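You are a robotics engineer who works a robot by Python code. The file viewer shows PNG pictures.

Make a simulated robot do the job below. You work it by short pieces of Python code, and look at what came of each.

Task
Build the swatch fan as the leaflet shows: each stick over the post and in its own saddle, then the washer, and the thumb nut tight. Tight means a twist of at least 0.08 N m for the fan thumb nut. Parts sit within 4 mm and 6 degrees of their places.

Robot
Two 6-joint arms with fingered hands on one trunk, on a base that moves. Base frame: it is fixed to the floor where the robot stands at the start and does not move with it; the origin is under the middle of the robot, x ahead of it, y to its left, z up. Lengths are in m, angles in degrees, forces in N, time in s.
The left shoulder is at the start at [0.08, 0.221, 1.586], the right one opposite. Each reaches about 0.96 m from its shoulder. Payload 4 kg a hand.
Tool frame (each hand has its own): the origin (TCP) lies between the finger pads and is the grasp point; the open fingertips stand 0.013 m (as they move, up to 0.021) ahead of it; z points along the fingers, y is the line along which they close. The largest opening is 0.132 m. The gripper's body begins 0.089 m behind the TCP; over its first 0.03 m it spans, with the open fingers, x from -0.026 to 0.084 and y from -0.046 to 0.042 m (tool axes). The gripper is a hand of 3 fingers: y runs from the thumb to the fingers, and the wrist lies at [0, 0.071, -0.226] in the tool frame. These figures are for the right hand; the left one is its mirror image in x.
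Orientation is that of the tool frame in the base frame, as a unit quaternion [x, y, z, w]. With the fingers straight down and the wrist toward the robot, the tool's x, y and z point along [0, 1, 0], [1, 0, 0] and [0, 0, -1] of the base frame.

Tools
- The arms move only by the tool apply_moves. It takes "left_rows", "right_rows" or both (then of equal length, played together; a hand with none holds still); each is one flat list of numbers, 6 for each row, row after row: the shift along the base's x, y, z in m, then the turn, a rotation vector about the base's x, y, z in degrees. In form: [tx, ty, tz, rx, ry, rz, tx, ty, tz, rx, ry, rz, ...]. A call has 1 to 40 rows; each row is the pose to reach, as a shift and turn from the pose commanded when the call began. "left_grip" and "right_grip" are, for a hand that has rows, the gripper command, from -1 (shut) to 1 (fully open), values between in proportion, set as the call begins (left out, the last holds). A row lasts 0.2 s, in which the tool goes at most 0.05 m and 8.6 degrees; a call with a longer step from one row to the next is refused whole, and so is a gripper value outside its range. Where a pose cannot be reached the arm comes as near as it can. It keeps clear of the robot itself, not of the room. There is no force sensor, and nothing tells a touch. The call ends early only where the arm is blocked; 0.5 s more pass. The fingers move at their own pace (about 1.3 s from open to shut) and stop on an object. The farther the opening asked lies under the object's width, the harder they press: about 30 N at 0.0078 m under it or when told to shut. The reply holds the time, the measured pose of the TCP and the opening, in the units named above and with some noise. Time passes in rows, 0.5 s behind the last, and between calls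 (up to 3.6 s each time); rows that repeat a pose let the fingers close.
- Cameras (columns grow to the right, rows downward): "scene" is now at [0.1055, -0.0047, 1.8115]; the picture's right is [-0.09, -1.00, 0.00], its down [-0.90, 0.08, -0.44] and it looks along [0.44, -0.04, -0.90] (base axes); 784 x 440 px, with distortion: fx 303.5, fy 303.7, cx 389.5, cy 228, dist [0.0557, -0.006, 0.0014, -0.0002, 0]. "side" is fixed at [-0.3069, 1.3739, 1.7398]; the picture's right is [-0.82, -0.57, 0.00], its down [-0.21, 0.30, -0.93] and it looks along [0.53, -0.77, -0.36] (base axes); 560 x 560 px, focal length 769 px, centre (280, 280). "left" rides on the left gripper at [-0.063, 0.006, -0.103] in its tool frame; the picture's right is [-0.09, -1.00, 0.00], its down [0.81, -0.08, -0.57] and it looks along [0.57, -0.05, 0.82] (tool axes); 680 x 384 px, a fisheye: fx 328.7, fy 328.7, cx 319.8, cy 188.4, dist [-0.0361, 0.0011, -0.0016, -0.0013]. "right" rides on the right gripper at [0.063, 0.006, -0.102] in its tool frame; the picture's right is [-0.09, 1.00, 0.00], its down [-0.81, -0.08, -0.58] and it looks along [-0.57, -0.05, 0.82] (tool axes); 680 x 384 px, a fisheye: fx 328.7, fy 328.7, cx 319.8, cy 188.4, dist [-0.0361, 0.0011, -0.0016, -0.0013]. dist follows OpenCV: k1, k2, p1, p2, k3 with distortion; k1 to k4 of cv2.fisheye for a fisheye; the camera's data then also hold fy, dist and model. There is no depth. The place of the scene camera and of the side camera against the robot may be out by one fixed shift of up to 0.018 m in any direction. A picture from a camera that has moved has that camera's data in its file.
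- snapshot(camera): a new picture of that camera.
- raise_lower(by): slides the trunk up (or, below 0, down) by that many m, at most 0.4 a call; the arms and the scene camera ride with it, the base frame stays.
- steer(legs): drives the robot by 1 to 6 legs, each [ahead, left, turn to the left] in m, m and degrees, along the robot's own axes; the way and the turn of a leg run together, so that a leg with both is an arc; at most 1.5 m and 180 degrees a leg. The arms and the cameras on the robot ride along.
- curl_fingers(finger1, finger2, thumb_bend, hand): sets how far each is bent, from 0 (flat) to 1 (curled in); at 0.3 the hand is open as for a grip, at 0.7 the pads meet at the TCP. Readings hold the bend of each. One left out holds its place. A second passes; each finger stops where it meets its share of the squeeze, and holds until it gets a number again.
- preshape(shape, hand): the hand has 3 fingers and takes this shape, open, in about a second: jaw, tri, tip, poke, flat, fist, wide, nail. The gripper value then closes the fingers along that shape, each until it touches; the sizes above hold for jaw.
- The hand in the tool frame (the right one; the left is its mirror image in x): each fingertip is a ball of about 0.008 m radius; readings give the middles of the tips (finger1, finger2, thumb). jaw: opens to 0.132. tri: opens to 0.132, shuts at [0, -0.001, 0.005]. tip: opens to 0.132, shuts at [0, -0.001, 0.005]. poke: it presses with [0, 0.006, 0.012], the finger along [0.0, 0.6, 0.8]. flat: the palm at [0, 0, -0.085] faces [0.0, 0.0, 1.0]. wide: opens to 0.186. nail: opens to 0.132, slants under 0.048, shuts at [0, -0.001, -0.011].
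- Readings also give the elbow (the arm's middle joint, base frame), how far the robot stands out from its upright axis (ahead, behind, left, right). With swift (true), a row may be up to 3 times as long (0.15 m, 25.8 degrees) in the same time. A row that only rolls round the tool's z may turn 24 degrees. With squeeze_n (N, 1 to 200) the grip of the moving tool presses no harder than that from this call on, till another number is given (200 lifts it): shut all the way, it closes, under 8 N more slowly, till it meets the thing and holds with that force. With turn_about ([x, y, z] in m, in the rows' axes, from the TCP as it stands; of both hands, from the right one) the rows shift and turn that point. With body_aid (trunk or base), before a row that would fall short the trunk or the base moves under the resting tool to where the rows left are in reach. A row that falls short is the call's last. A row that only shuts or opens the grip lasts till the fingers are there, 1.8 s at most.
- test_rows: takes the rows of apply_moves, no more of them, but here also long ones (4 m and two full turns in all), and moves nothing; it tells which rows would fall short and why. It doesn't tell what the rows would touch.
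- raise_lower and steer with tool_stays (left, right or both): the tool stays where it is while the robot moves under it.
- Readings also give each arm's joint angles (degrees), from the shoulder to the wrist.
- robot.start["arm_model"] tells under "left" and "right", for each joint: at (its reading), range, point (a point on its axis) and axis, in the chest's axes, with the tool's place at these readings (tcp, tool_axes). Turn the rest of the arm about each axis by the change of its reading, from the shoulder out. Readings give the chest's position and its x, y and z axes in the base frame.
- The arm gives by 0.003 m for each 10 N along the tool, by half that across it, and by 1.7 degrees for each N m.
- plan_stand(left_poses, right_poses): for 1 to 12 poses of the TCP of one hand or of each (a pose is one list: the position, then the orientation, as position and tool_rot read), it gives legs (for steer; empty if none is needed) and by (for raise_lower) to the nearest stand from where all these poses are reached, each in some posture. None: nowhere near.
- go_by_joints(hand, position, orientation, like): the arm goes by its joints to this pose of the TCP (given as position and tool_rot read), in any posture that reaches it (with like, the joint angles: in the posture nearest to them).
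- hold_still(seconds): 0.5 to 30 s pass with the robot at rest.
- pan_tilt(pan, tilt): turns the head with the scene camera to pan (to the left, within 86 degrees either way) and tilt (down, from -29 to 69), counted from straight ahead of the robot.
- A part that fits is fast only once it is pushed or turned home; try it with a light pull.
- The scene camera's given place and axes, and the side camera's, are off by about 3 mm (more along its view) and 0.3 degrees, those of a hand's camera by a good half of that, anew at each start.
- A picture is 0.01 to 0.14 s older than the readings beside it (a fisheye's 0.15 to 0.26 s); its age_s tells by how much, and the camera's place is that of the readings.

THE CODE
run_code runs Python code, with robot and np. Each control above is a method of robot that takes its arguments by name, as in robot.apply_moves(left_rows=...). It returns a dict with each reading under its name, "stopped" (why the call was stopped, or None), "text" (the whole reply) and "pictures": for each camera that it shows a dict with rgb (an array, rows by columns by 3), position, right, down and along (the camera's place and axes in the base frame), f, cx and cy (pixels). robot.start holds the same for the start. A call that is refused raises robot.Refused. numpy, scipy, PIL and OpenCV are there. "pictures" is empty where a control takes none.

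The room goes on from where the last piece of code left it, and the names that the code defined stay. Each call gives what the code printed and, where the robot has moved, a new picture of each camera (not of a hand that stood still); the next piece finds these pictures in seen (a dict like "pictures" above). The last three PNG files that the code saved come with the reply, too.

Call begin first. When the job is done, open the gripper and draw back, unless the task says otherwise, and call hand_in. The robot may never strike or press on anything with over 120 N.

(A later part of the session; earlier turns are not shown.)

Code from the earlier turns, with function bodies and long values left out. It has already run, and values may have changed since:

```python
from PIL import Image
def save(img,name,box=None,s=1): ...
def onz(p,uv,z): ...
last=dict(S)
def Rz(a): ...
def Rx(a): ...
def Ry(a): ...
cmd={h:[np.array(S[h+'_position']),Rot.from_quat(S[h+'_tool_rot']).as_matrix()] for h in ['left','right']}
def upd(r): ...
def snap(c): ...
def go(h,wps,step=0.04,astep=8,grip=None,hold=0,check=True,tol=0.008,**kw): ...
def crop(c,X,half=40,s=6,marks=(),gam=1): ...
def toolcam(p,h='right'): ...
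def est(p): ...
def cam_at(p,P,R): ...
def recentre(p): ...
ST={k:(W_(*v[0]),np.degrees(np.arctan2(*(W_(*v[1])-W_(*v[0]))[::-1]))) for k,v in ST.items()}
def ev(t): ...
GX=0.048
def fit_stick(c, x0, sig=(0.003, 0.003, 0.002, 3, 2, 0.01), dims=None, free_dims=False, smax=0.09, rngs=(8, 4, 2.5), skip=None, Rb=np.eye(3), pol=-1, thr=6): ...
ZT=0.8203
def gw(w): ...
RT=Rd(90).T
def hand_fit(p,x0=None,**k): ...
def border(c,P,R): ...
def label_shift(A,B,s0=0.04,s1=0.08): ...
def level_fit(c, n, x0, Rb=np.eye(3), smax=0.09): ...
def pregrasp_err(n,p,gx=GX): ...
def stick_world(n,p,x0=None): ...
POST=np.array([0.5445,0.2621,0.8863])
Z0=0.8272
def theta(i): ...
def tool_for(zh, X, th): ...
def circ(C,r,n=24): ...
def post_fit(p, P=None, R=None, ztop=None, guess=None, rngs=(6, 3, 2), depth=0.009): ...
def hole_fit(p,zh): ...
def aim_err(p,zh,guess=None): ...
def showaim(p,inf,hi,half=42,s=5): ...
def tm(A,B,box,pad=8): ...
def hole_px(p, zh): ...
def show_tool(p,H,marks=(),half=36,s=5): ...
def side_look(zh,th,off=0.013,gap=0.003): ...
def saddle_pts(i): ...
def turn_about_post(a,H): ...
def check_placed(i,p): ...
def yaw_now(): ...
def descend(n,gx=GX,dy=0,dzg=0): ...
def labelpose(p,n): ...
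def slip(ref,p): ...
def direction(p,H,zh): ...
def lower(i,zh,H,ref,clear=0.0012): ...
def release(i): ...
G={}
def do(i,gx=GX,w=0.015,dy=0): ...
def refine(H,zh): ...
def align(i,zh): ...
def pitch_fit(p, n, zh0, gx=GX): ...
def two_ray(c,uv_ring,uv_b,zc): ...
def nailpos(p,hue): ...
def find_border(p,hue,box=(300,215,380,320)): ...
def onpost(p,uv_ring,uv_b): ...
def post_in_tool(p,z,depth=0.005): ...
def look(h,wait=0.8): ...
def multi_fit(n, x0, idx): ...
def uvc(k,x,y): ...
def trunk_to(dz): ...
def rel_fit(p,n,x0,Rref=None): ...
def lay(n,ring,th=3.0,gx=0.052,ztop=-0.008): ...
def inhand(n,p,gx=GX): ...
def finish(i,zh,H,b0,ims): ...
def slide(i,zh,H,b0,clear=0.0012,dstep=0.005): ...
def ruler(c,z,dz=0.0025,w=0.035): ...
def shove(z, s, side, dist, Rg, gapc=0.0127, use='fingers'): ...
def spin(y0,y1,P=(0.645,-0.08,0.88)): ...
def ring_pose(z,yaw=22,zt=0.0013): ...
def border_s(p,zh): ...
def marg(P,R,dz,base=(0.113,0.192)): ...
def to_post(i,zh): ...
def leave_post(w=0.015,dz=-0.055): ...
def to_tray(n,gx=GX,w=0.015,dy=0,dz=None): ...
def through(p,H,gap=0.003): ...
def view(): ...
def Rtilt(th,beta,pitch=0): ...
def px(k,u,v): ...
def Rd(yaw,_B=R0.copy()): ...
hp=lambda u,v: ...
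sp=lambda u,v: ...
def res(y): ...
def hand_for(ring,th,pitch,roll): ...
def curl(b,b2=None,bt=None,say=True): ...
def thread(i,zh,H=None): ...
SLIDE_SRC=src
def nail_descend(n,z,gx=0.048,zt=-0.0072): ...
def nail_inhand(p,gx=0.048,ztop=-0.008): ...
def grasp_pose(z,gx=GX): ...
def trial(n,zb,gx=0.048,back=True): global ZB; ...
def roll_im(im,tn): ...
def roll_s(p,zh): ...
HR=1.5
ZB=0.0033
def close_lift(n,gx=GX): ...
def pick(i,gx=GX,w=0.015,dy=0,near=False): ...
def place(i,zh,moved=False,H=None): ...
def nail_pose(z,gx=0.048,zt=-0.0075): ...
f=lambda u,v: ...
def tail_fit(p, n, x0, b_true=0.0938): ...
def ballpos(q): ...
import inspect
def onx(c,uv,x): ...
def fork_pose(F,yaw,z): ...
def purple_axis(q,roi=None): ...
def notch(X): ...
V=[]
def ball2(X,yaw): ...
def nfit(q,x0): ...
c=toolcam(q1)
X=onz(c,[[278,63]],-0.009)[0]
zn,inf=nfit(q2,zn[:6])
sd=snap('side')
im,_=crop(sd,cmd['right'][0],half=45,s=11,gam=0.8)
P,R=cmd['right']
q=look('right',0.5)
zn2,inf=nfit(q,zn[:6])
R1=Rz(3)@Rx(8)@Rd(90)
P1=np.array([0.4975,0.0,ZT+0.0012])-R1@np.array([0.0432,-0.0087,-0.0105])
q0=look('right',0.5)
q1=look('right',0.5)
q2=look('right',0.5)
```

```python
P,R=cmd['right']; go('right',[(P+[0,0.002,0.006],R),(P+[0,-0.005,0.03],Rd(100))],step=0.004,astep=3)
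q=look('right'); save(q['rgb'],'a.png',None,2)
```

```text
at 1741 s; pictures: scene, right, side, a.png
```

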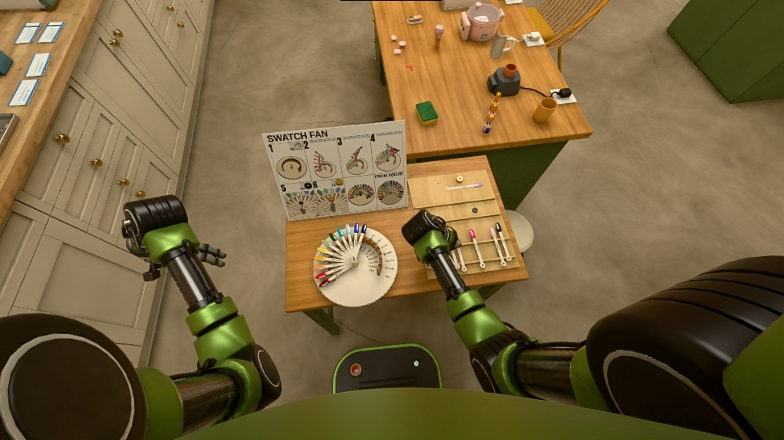

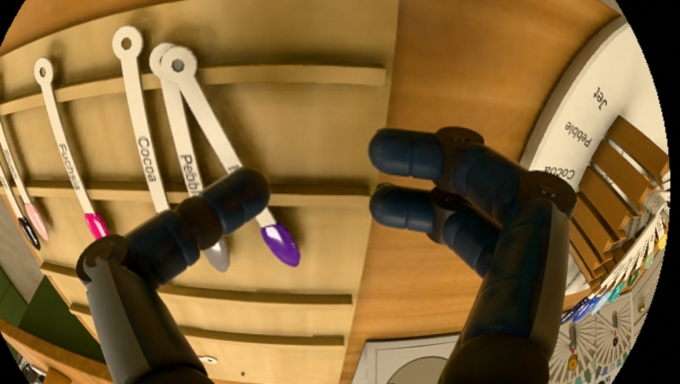

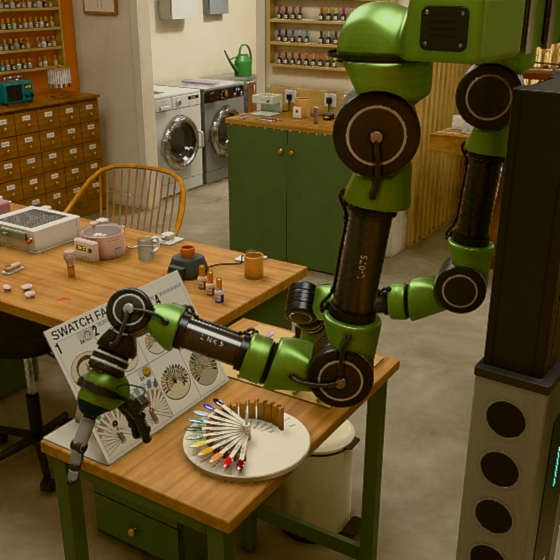

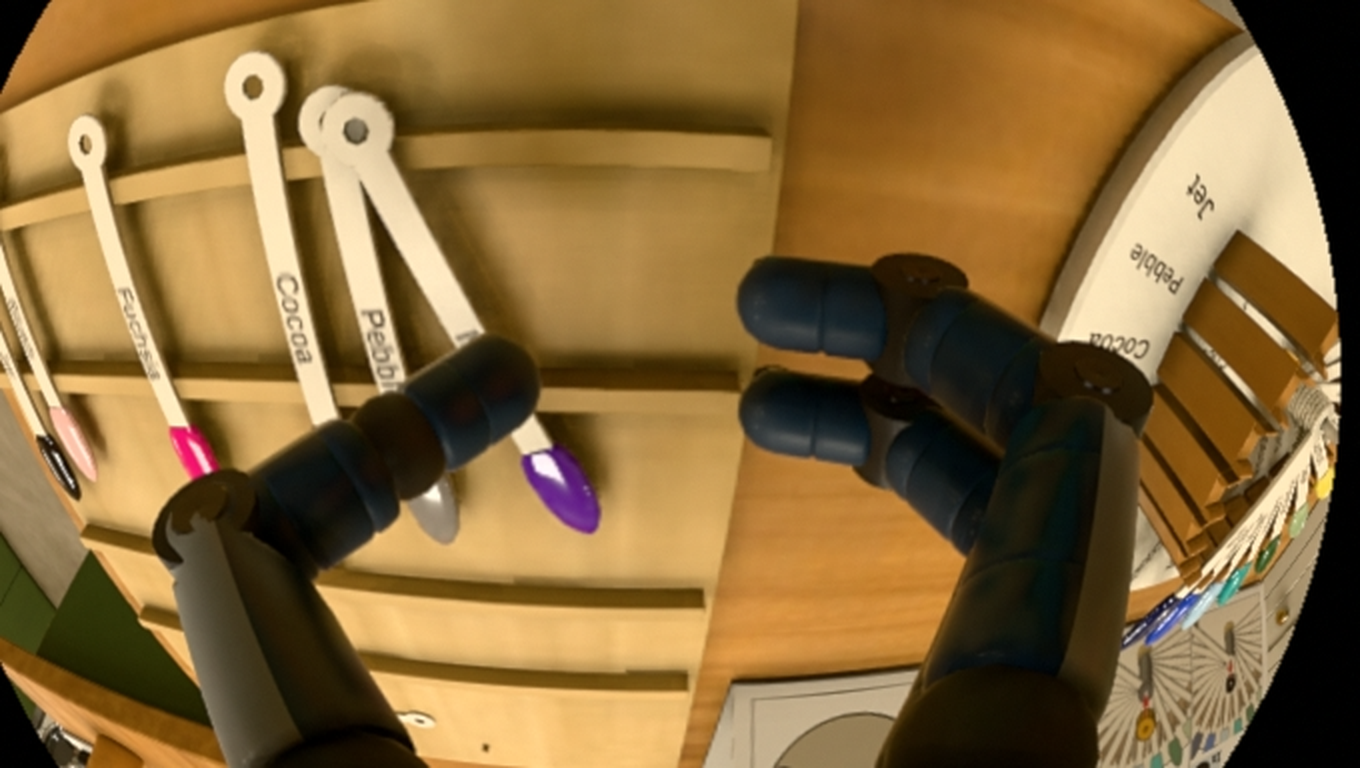

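```python
upd(robot.preshape(shape='tip',hand='right'))
go('right',[([0.548,-0.018,0.85],Rd(100))],grip=gw(0.04),hold=5)
q=view(); c=V[-1]; recentre(q); save(q['rgb'],'a.png',None,2)
c0=cam_at(q,*est(q))
zp,inf=fit_stick(c,[*ST['Pebble'][0],ZT,ST['Pebble'][1],0,0],sig=(.002,.003,1e-6,3,1e-3,1e-3),skip=(-0.02,0.025)); print('pebble',zp[:3]*1000,zp[3],inf['n'])
a,b,C,n_=purple_axis(q); print(onz(c,[a,b],0.8205)*1000)
```

```text
post [542.1 259.7] 0 [ 0.5484 -0.0179  0.851 ]
pebble [505.803  -61.3256 820.3   ] 6.720271360079371 [0, 0, 48]
[[623.5802  -0.1099 820.5   ]
 [594.3449 -16.0897 820.5   ]]
at 1745 s; pictures: scene, right, side, a.png
```

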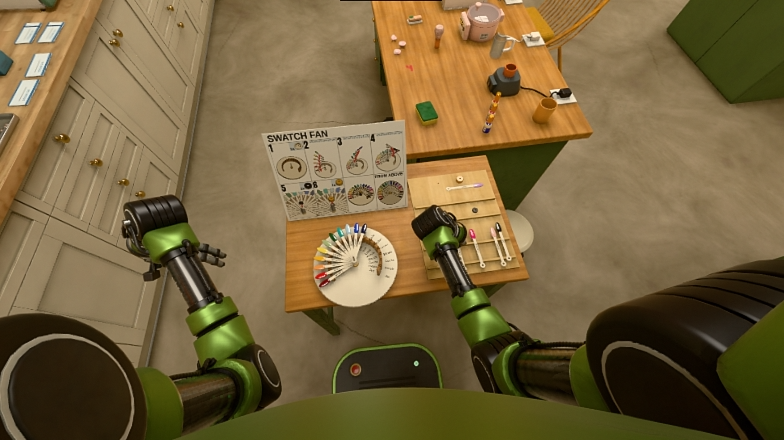

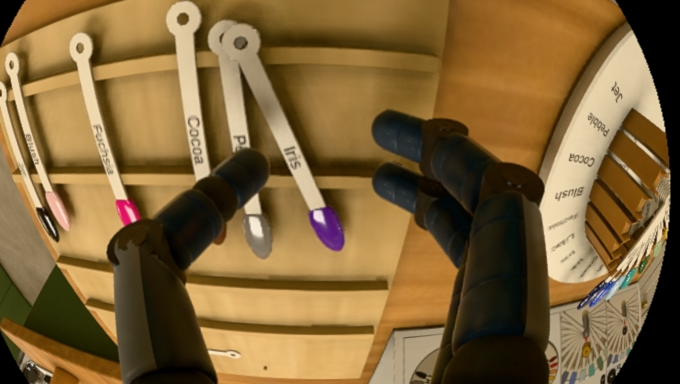

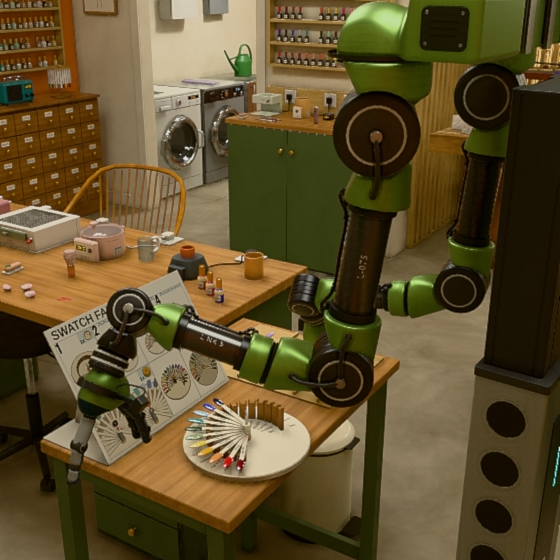

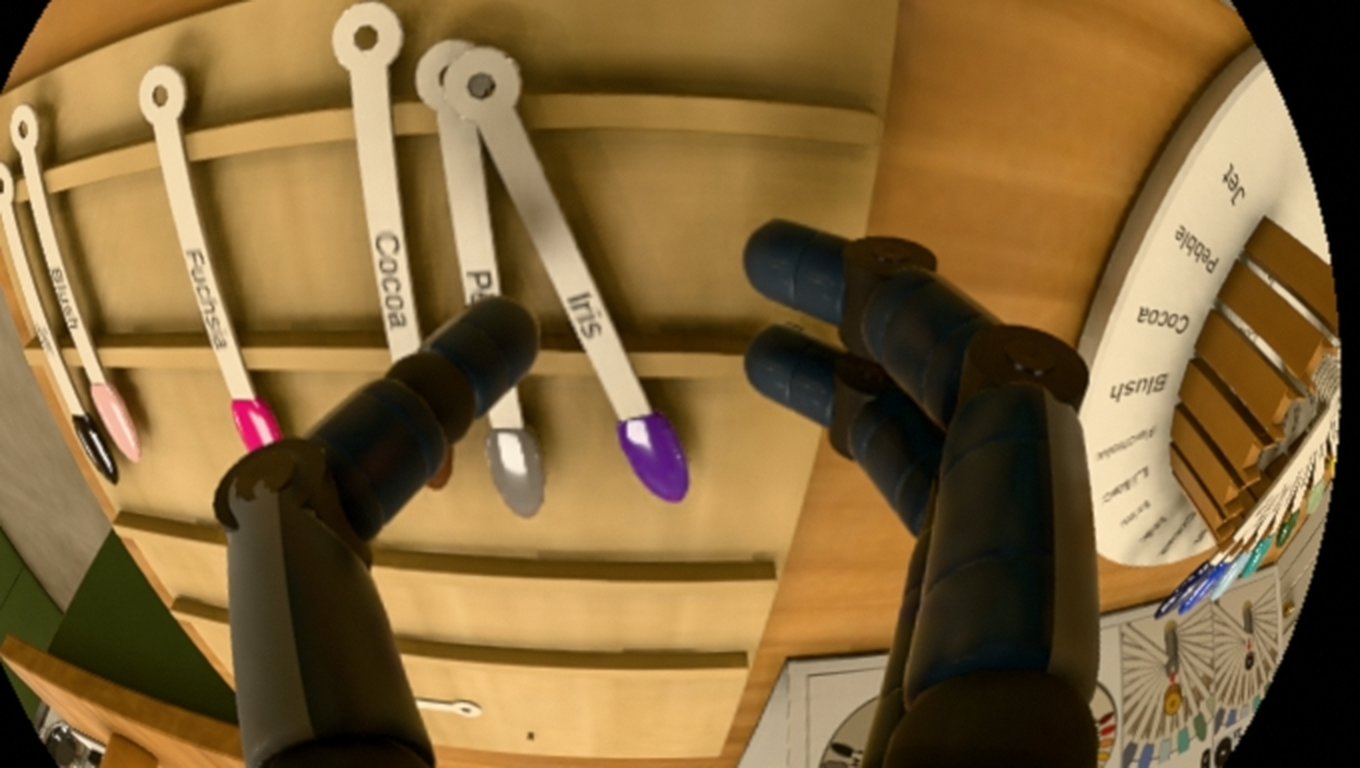

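```python
X=onz(c,[[241,42.5]],0.8227)[0]; B=onz(c,[[317.5,209]],0.8199)[0]; print(X*1000,B*1000)
tt=np.array(last['right_fingertips'][2]); print(tt)
def thumb(X,yaw=97): R=Rd(yaw); return np.array(X)-R@tt,R
yi=X[1]+(0.555-X[0])*(B[1]-X[1])/(B[0]-X[0]); yp=zp[1]+(0.555-zp[0])*np.tan(np.radians(zp[3])); ym=(yi+yp)/2-0.0003; print(yi,yp)
go('right',[thumb([0.555,ym,0.833])],step=0.005); recentre(look('right'))
go('right',[thumb([0.555,ym,0.8256])],step=0.002); q0=look('right',0.5)
go('right',[thumb([0.5545,ym+0.004,0.8245]),thumb([0.552,ym+0.014,0.823])],step=0.0015); q1=look('right',0.5)
save(np.hstack([q['rgb'][0:340,120:400] for q in (q0,q1)]),'a.png',None,2.5)
```

```text
[508.0206 -53.9184 822.7   ] [594.301  -15.3379 819.9   ]
[ 0.0005 -0.0289  0.0037]
-0.03291143376976623 -0.055528629326473275
at 1751 s; pictures: scene, right, side, a.png
```

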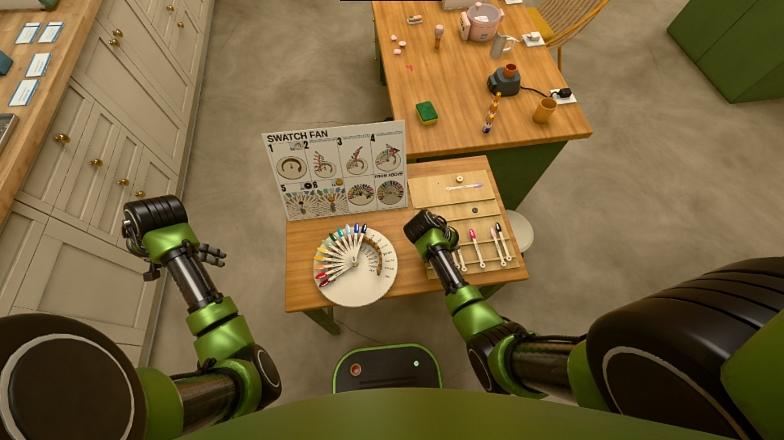

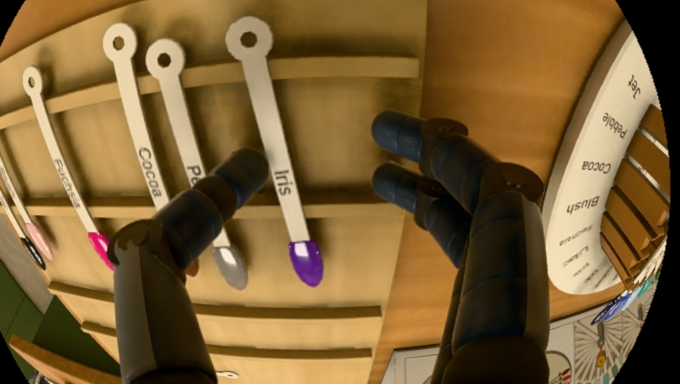

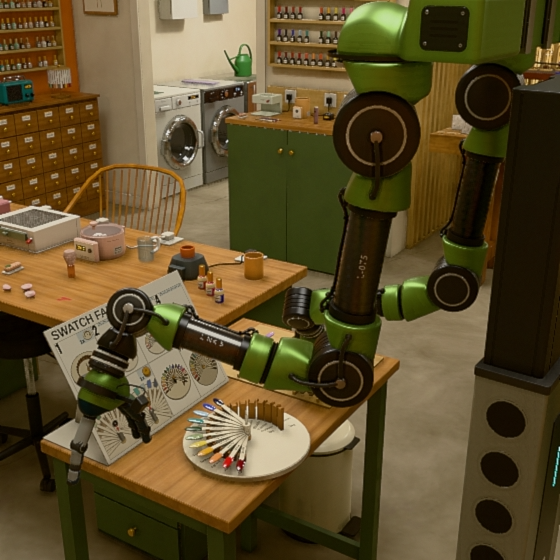

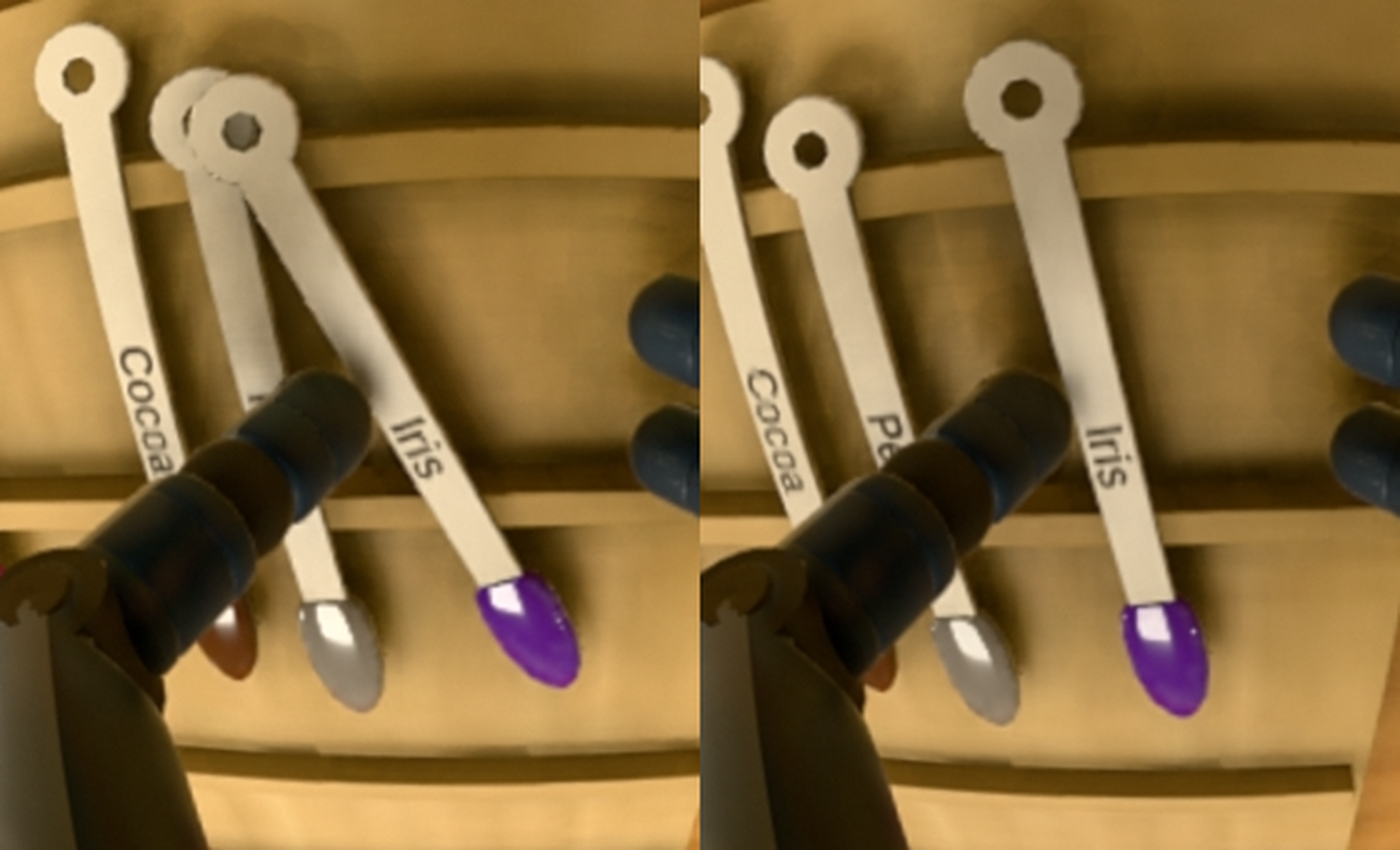

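```python
go('right',[thumb([0.5518,ym+0.0158,0.823])],step=0.001)
go('right',[thumb([0.5518,ym+0.013,0.823]),thumb([0.5518,ym+0.013,0.845])],step=0.005)
THREAD_SRC=inspect.getsource(thread).replace("last['right_gripper_width']>0.003 and ","")
SLIDE_SRC=SLIDE_SRC.replace("last['right_gripper_width']>0.003 and ","")
exec(THREAD_SRC,globals()); exec(SLIDE_SRC,globals())
def close_lift(n,gx=GX):
    go('right',[tuple(cmd['right'])],grip=-1,hold=1,squeeze_n=5)
    go('right',[(cmd['right'][0]+[0,0,0.003],cmd['right'][1])],step=0.0015)
    p=look('right',1.0); zh,inf=inhand(n,p,gx); r1=roll_s(p,zh); print('   roll',r1); G['p1']=p; G['zh']=zh; assert inf['q']>0.4 and 0.0005<zh[2]<0.0036 and abs(r1)<6,'bad hold'
    go('right',[(cmd['right'][0]+[0,0,0.003],cmd['right'][1])],step=0.0015)
    p=look('right',1.5); zh2,inf=inhand(n,p,gx); r2=roll_s(p,zh2); print('   roll',r2); G['p2']=p; G['zh']=zh2; assert inf['q']>0.4 and abs(zh2[2]-zh[2])<0.0006 and abs(r2)<6,'creeps'
    go('right',[(cmd['right'][0]+[0,0,0.02],cmd['right'][1])],step=0.01)
    return zh2,p
q=look('right'); c=cam_at(q,*est(q)); a,b,C,n_=purple_axis(q); A_=onz(c,[a,b],0.8205); th0=np.degrees(np.arctan2(*(A_[0]-A_[1])[1::-1]))
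ST['Iris']=((A_[1]-0.094*ev(th0))[:2],th0); print(ST['Iris'])
z=stick_world('Iris',q); ST['Iris']=(z[:2],z[3])
print(ZB,HR)
to_tray('Iris',0.046,0.015); p=descend('Iris',0.046); zh,inf=inhand('Iris',p,0.046); print(roll_s(p,zh)); save(p['rgb'],'a.png',None,2)
```

```text
(array([ 0.5005, -0.0262]), 9.351451365816583)
Iris world [499.7108 -25.1209 820.9792] [8.84 0.  ] [35, 24, 106] 0.2 0.89
0.0033 1.5
Iris world [501.1024 -24.1239 821.3899] [8.75 0.  ] [31, 24, 106] 0.21 0.86
Iris world [500.5386 -24.6302 820.9296] [8.8 0. ] [31, 23, 106] 0.26 0.82
  corr [-0.93  1.13 -1.26]
Iris world [501.8287 -24.0021 821.5591] [8.86 0.  ] [29, 23, 105] 0.27 0.86
  corr [0.28 0.57 0.13]
in hand [45.62 -0.22  2.  ] 0.33 [30, 21, 105] 0.85 w 0.0147 border 93.8
1.0
at 1760 s; pictures: scene, right, side, a.png
```

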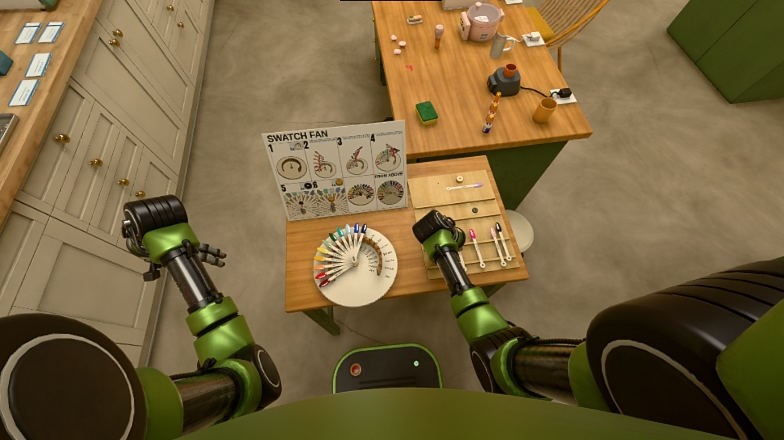

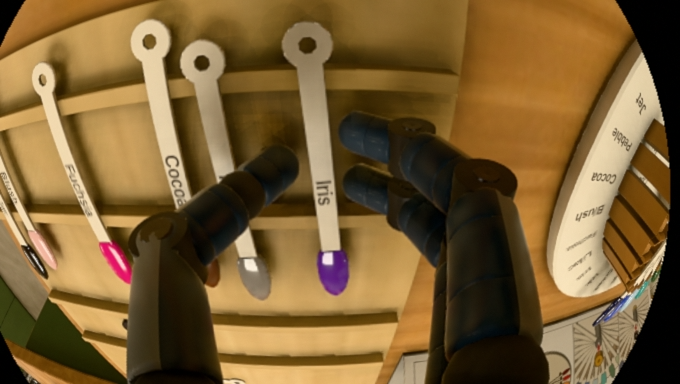

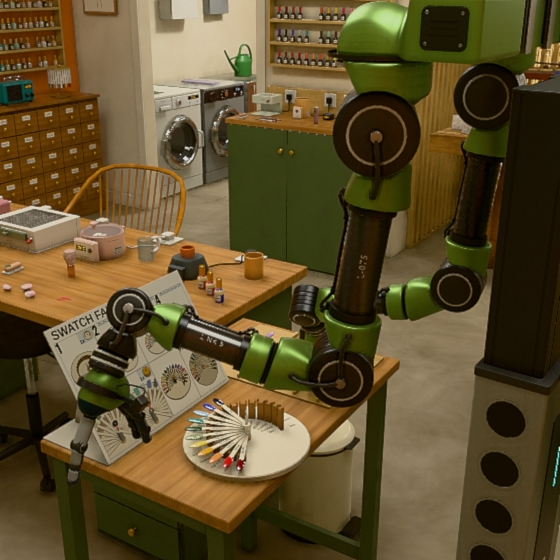

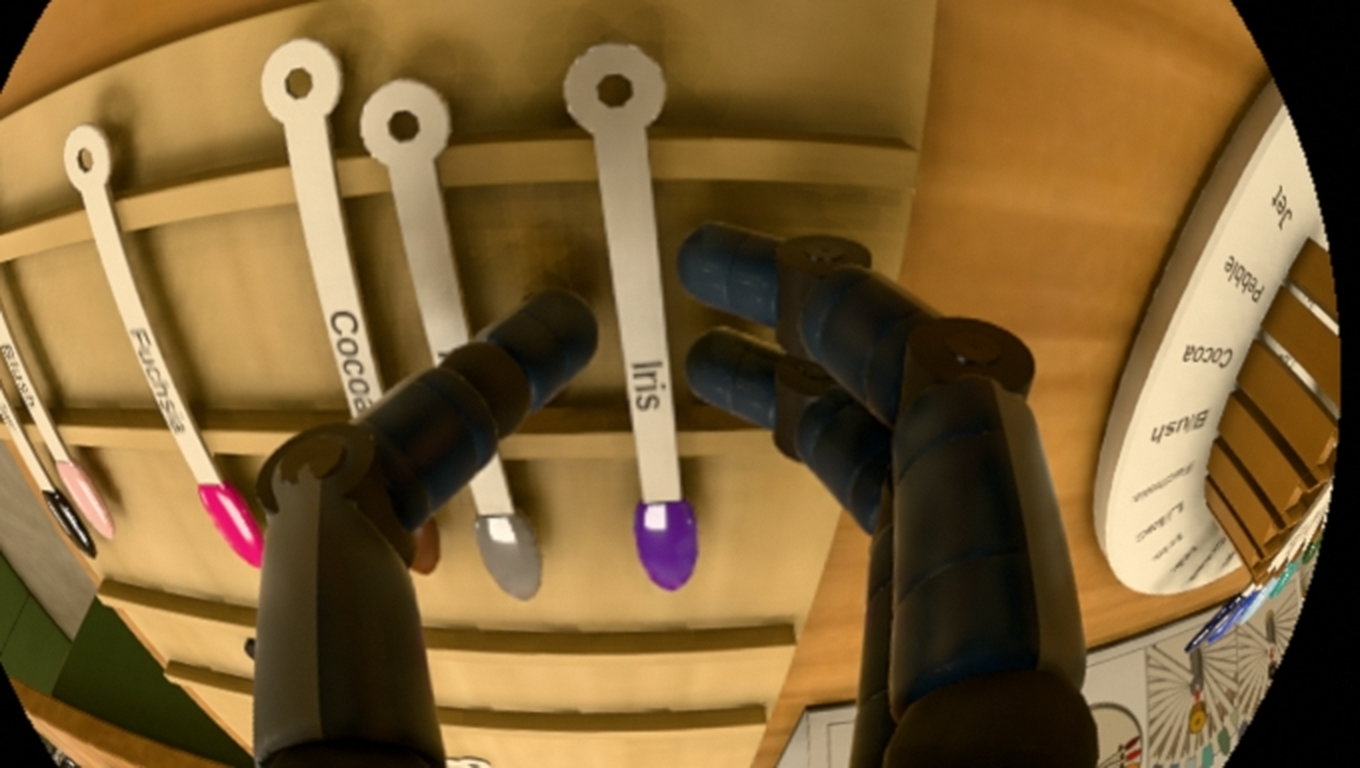

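```python
try:
    zh,pl=close_lift('Iris',0.046)
finally:
    save(np.hstack([G[k]['rgb'][0:340,200:440] for k in ('p1','p2') if k in G]),'a.png',None,2.5)
```

```text
in hand [45.68 -1.52  1.76] 0.9 [32, 20, 86] 0.73 w 0.0033 border 93.9
   roll -4.2
in hand [45.84 -1.79  1.18] 0.73 [26, 24, 84] 0.71 w 0.0037 border 94.3
   roll -2.6
at 1767 s; pictures: scene, right, side, a.png
```

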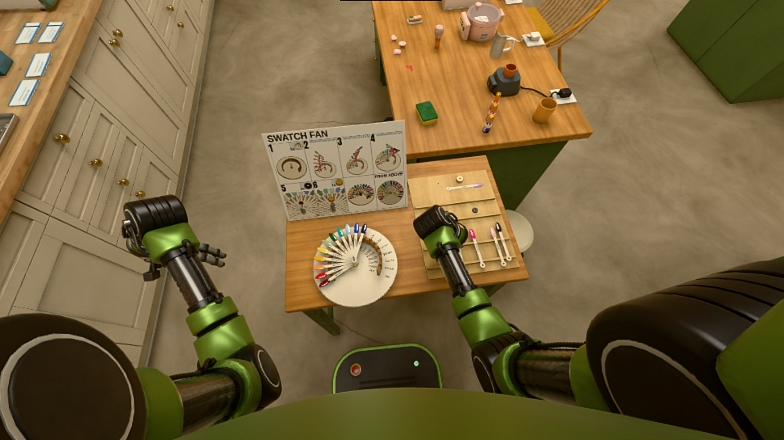

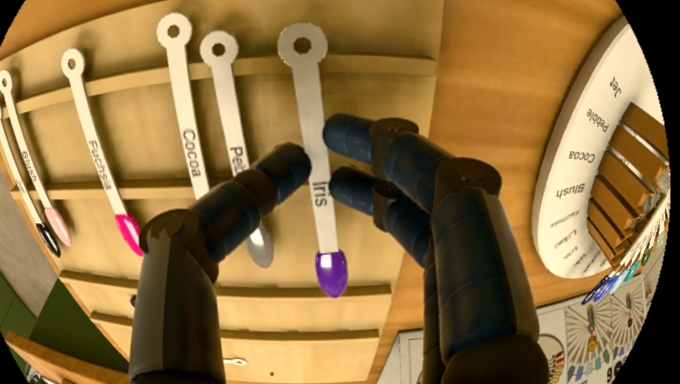

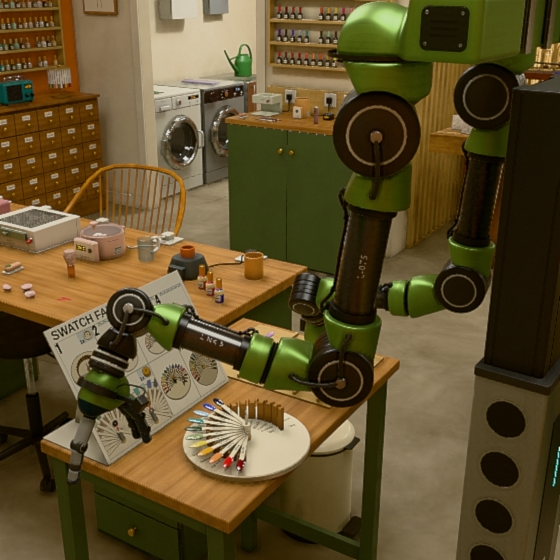

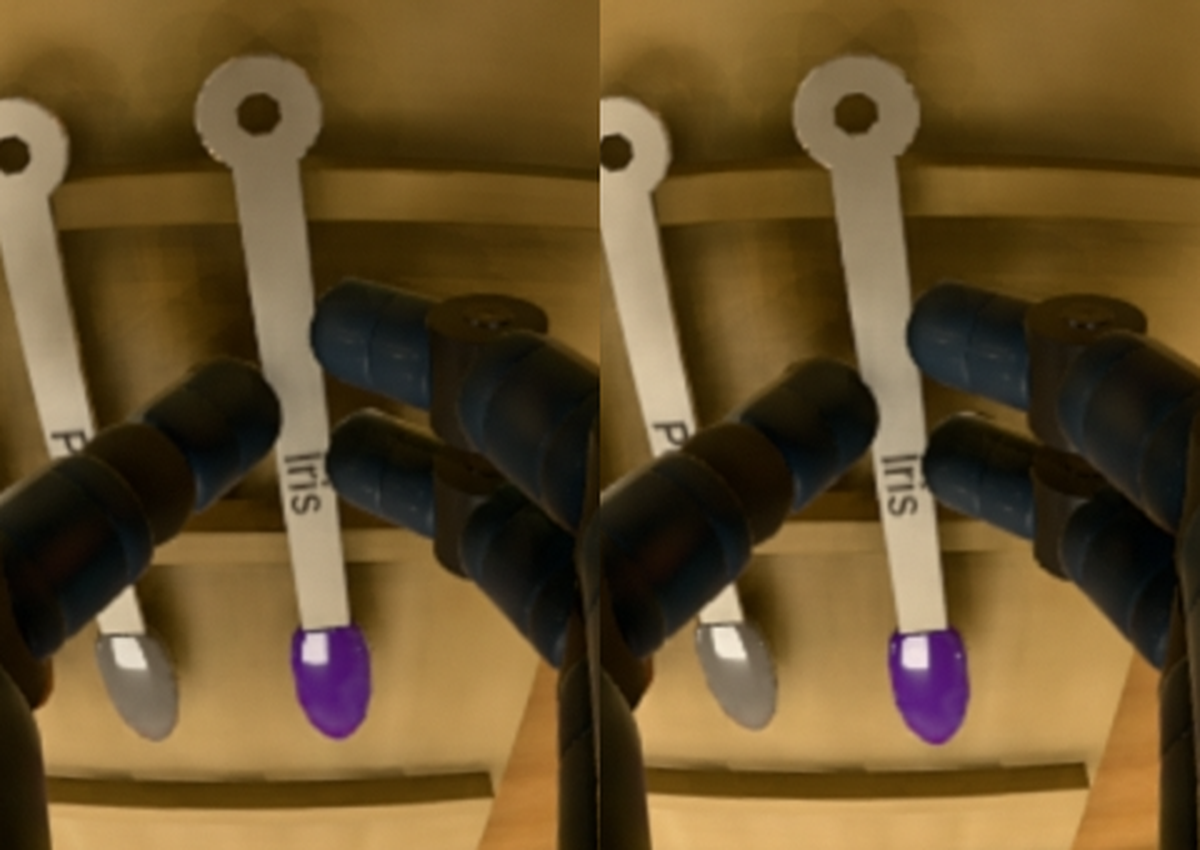

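```python
for k in range(4):
    p=look('right',1.5); zh,inf=inhand('Iris',p,0.046); print('   roll',roll_s(p,zh),(np.array(last['right_fingertips'])*1000).round(1).tolist())
```

```text
in hand [45.4  -2.61  2.51] 1.72 [31, 16, 84] 0.74 w 0.0031 border 93.4
   roll -2.1 [[12.6, 9.3, 6.6], [-12.1, 10.0, 5.6], [-0.1, -12.5, 4.0]]
in hand [45.38 -2.6   2.52] 1.72 [33, 17, 84] 0.74 w 0.0031 border 93.4
   roll -2.5 [[12.6, 9.3, 6.6], [-12.1, 10.0, 5.6], [-0.1, -12.5, 4.0]]
in hand [45.81 -1.44  1.35] 0.28 [23, 23, 80] 0.72 w 0.0032 border 94.4
   roll -2.9 [[11.8, 10.1, 6.0], [-11.2, 10.5, 4.6], [-0.1, -12.5, 4.0]]
in hand [45.82 -1.43  1.33] 0.26 [24, 22, 78] 0.72 w 0.0032 border 94.3
   roll -2.9 [[11.8, 10.1, 6.0], [-11.2, 10.5, 4.6], [-0.1, -12.5, 4.0]]
at 1773 s; pictures: scene, side
```

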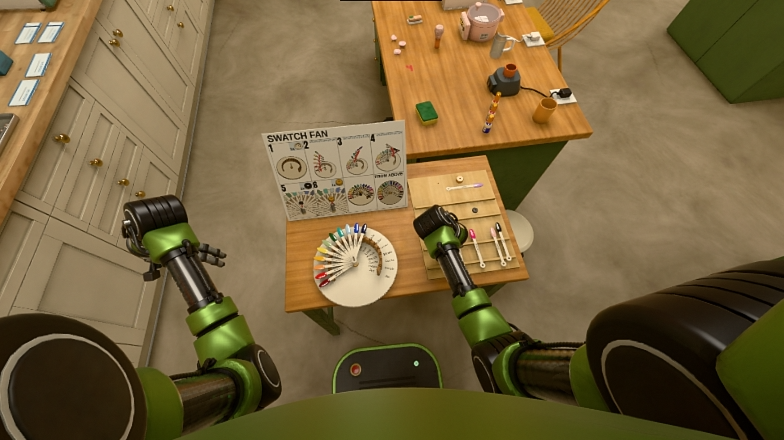

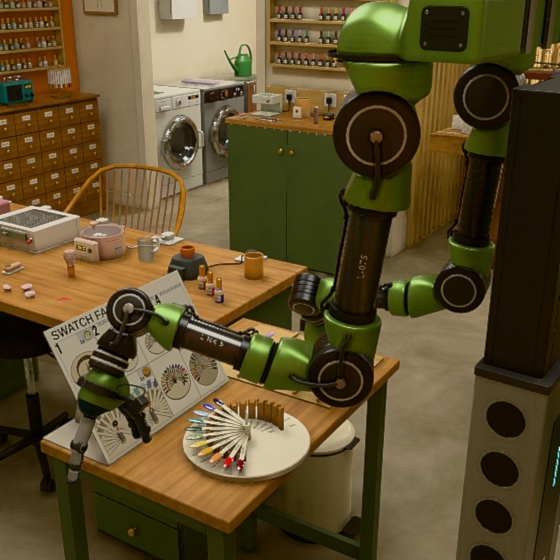

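```python
to_post(11,zh); p=look('right',0.5); zh2,inf=inhand('Iris',p,0.046); print('   roll',roll_s(p,zh2))
assert inf['q']>0.4 and abs(roll_s(p,zh2))<7
zh=zh2
H,ref,ims=align(11,zh); save(np.hstack(ims),'a.png'); print(border_s(ref,zh),roll_s(ref,zh),est(ref)[0],H*1000)
```

```text
trunk -0.025 [-0.7 -1.  -1. ]
in hand [45.28 -1.52  2.04] 0.76 [25, 15, 69] 0.7 w 0.0041 border 93.7
   roll -2.7
post [544.15 261.52] 31 / 31 hole [45.42 -1.38] 24 2.95 z err 0.79
  hole [-0. -0.] 24 err [-0.3 -0.3] 154.8 [-0.5, -0.4]
93.7 -2.7 [0.5829 0.2371 0.8942] [45.4247 -1.3829  2.0399]
at 1786 s; pictures: scene, right, left, side, a.png
```

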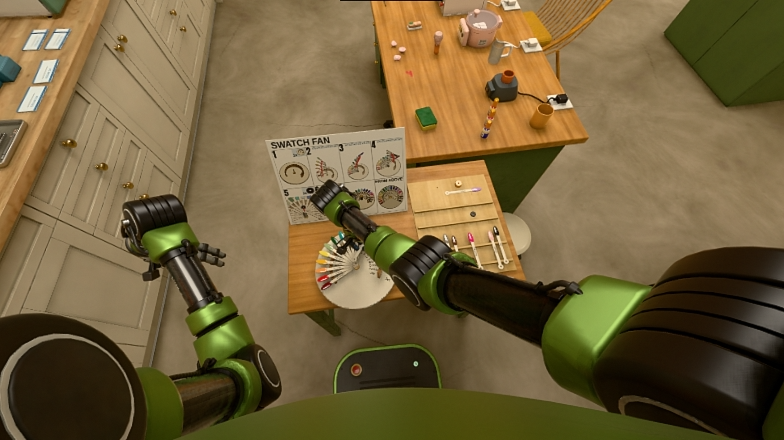

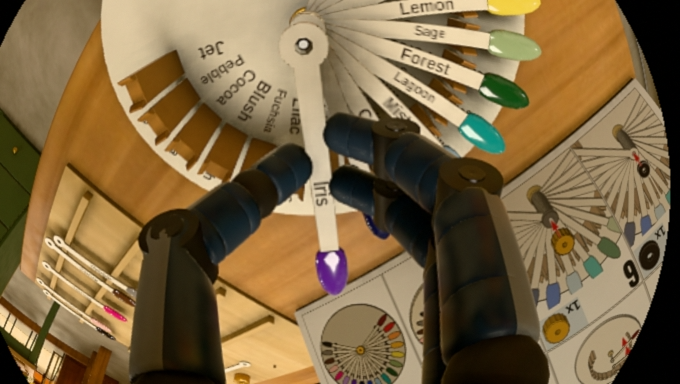

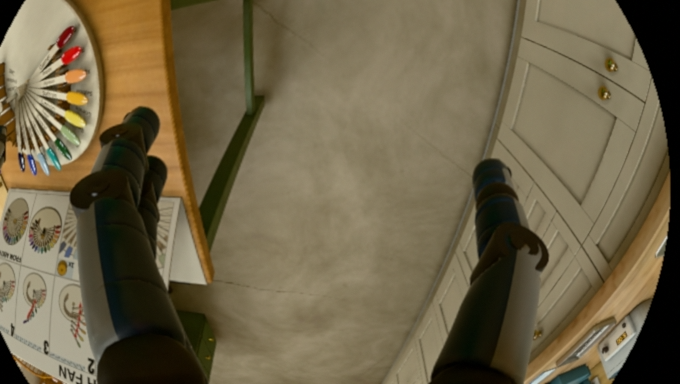

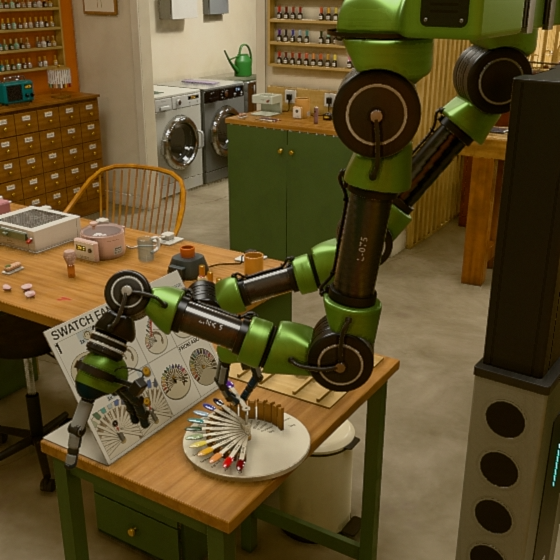

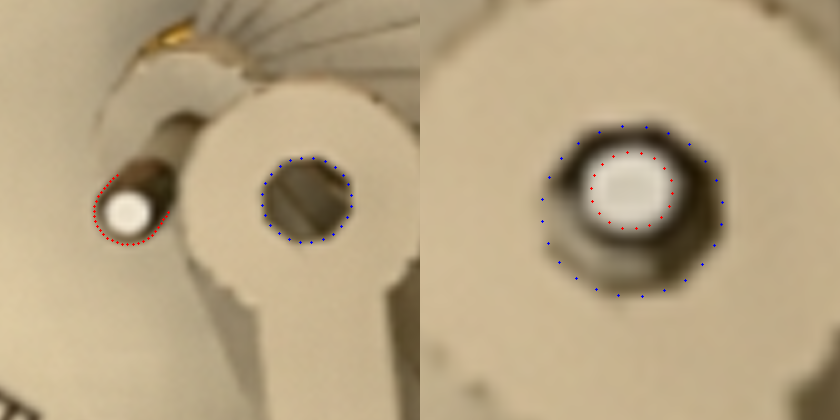

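```python
place(11,zh,H=H)
```

```text
hole [-0.1 -0. ] 24 err [-0.3 -0.4] 150.2 [-0.5, -0.4]
  hole [-0.2 -0.1] 19 err [0.1 0.3] 136.2 [0.0, 0.2]
  thread 93.7 [93.7, 93.7, 93.7, 92.1]
  hole [-0.6  0.2] 21 err [-0.4  0.1] 148.7 [-0.6, 0.0]
  thread 92.1 [92.1, 92.1, 92.1, 92.1]
[(93.4, 1.1, -0.8), (81.1, -0.9, 0.1), 'back']
Traceback (most recent call last):
  File "code241", line 1, in <module>
    place(11,zh,H=H)
    ~~~~~^^^^^^^^^^^
  File "code173", line 21, in place
    finish(i,zh,H,b0,ims)
    ~~~~~~^^^^^^^^^^^^^^^
  File "code91", line 24, in finish
    p,im=slide(i,zh,H,b0); p,st_=release(i)
         ~~~~~^^^^^^^^^^^
AssertionError: ring drags
at 1803 s; pictures: scene, right, side, a.png
```

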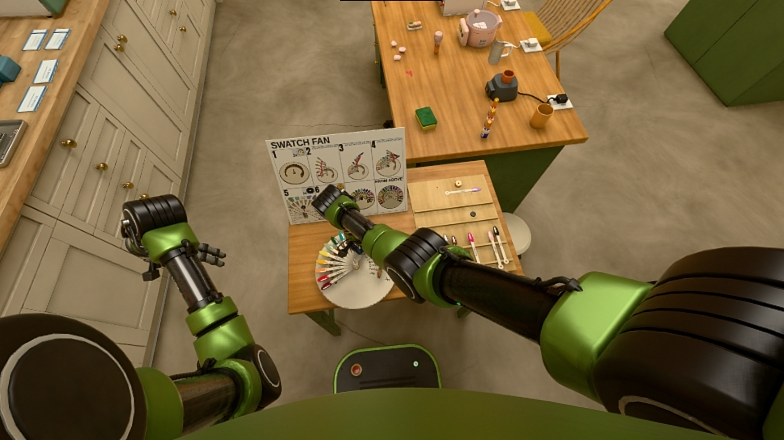

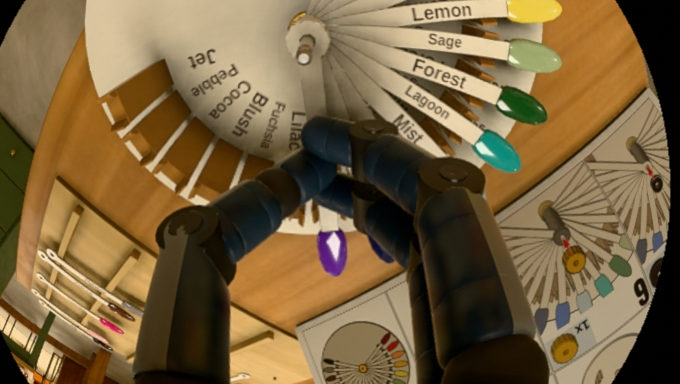

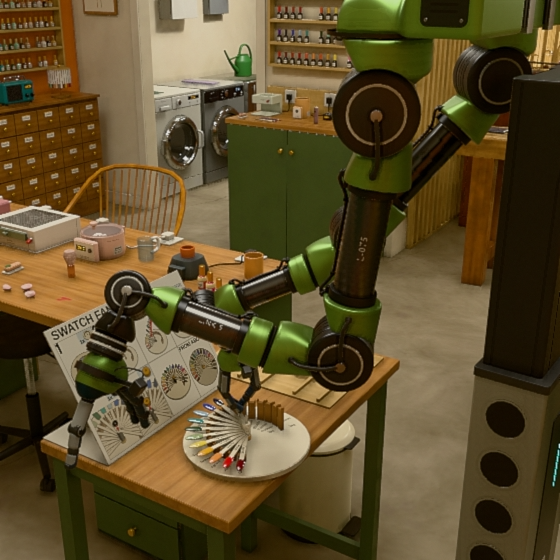

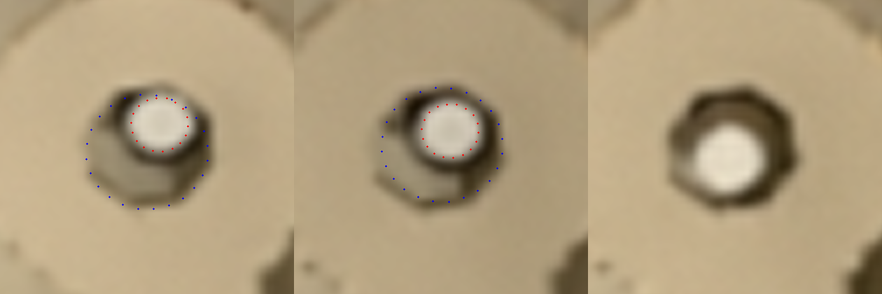

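```python
go('right',[(cmd['right'][0]+[0,0,0.012],cmd['right'][1])],step=0.006,grip=gw(0.05),hold=3)
p=look('right',0.5); im,sh,c=check_placed(11,p); print(sh)
im2=crop(c,np.r_[POST[:2],Z0+0.0024*11+0.005]+0.082*ev(theta(11)),60,8,[(saddle_pts(11),(0,255,0))])[0]; save(im2,'a.png'); save(im,'b.png'); save(p['rgb'],'c.png',None,2)
```

```text
(0.00079962093, 0.8856937885284424)
at 1807 s; pictures: scene, right, side, a.png, b.png, c.png
```

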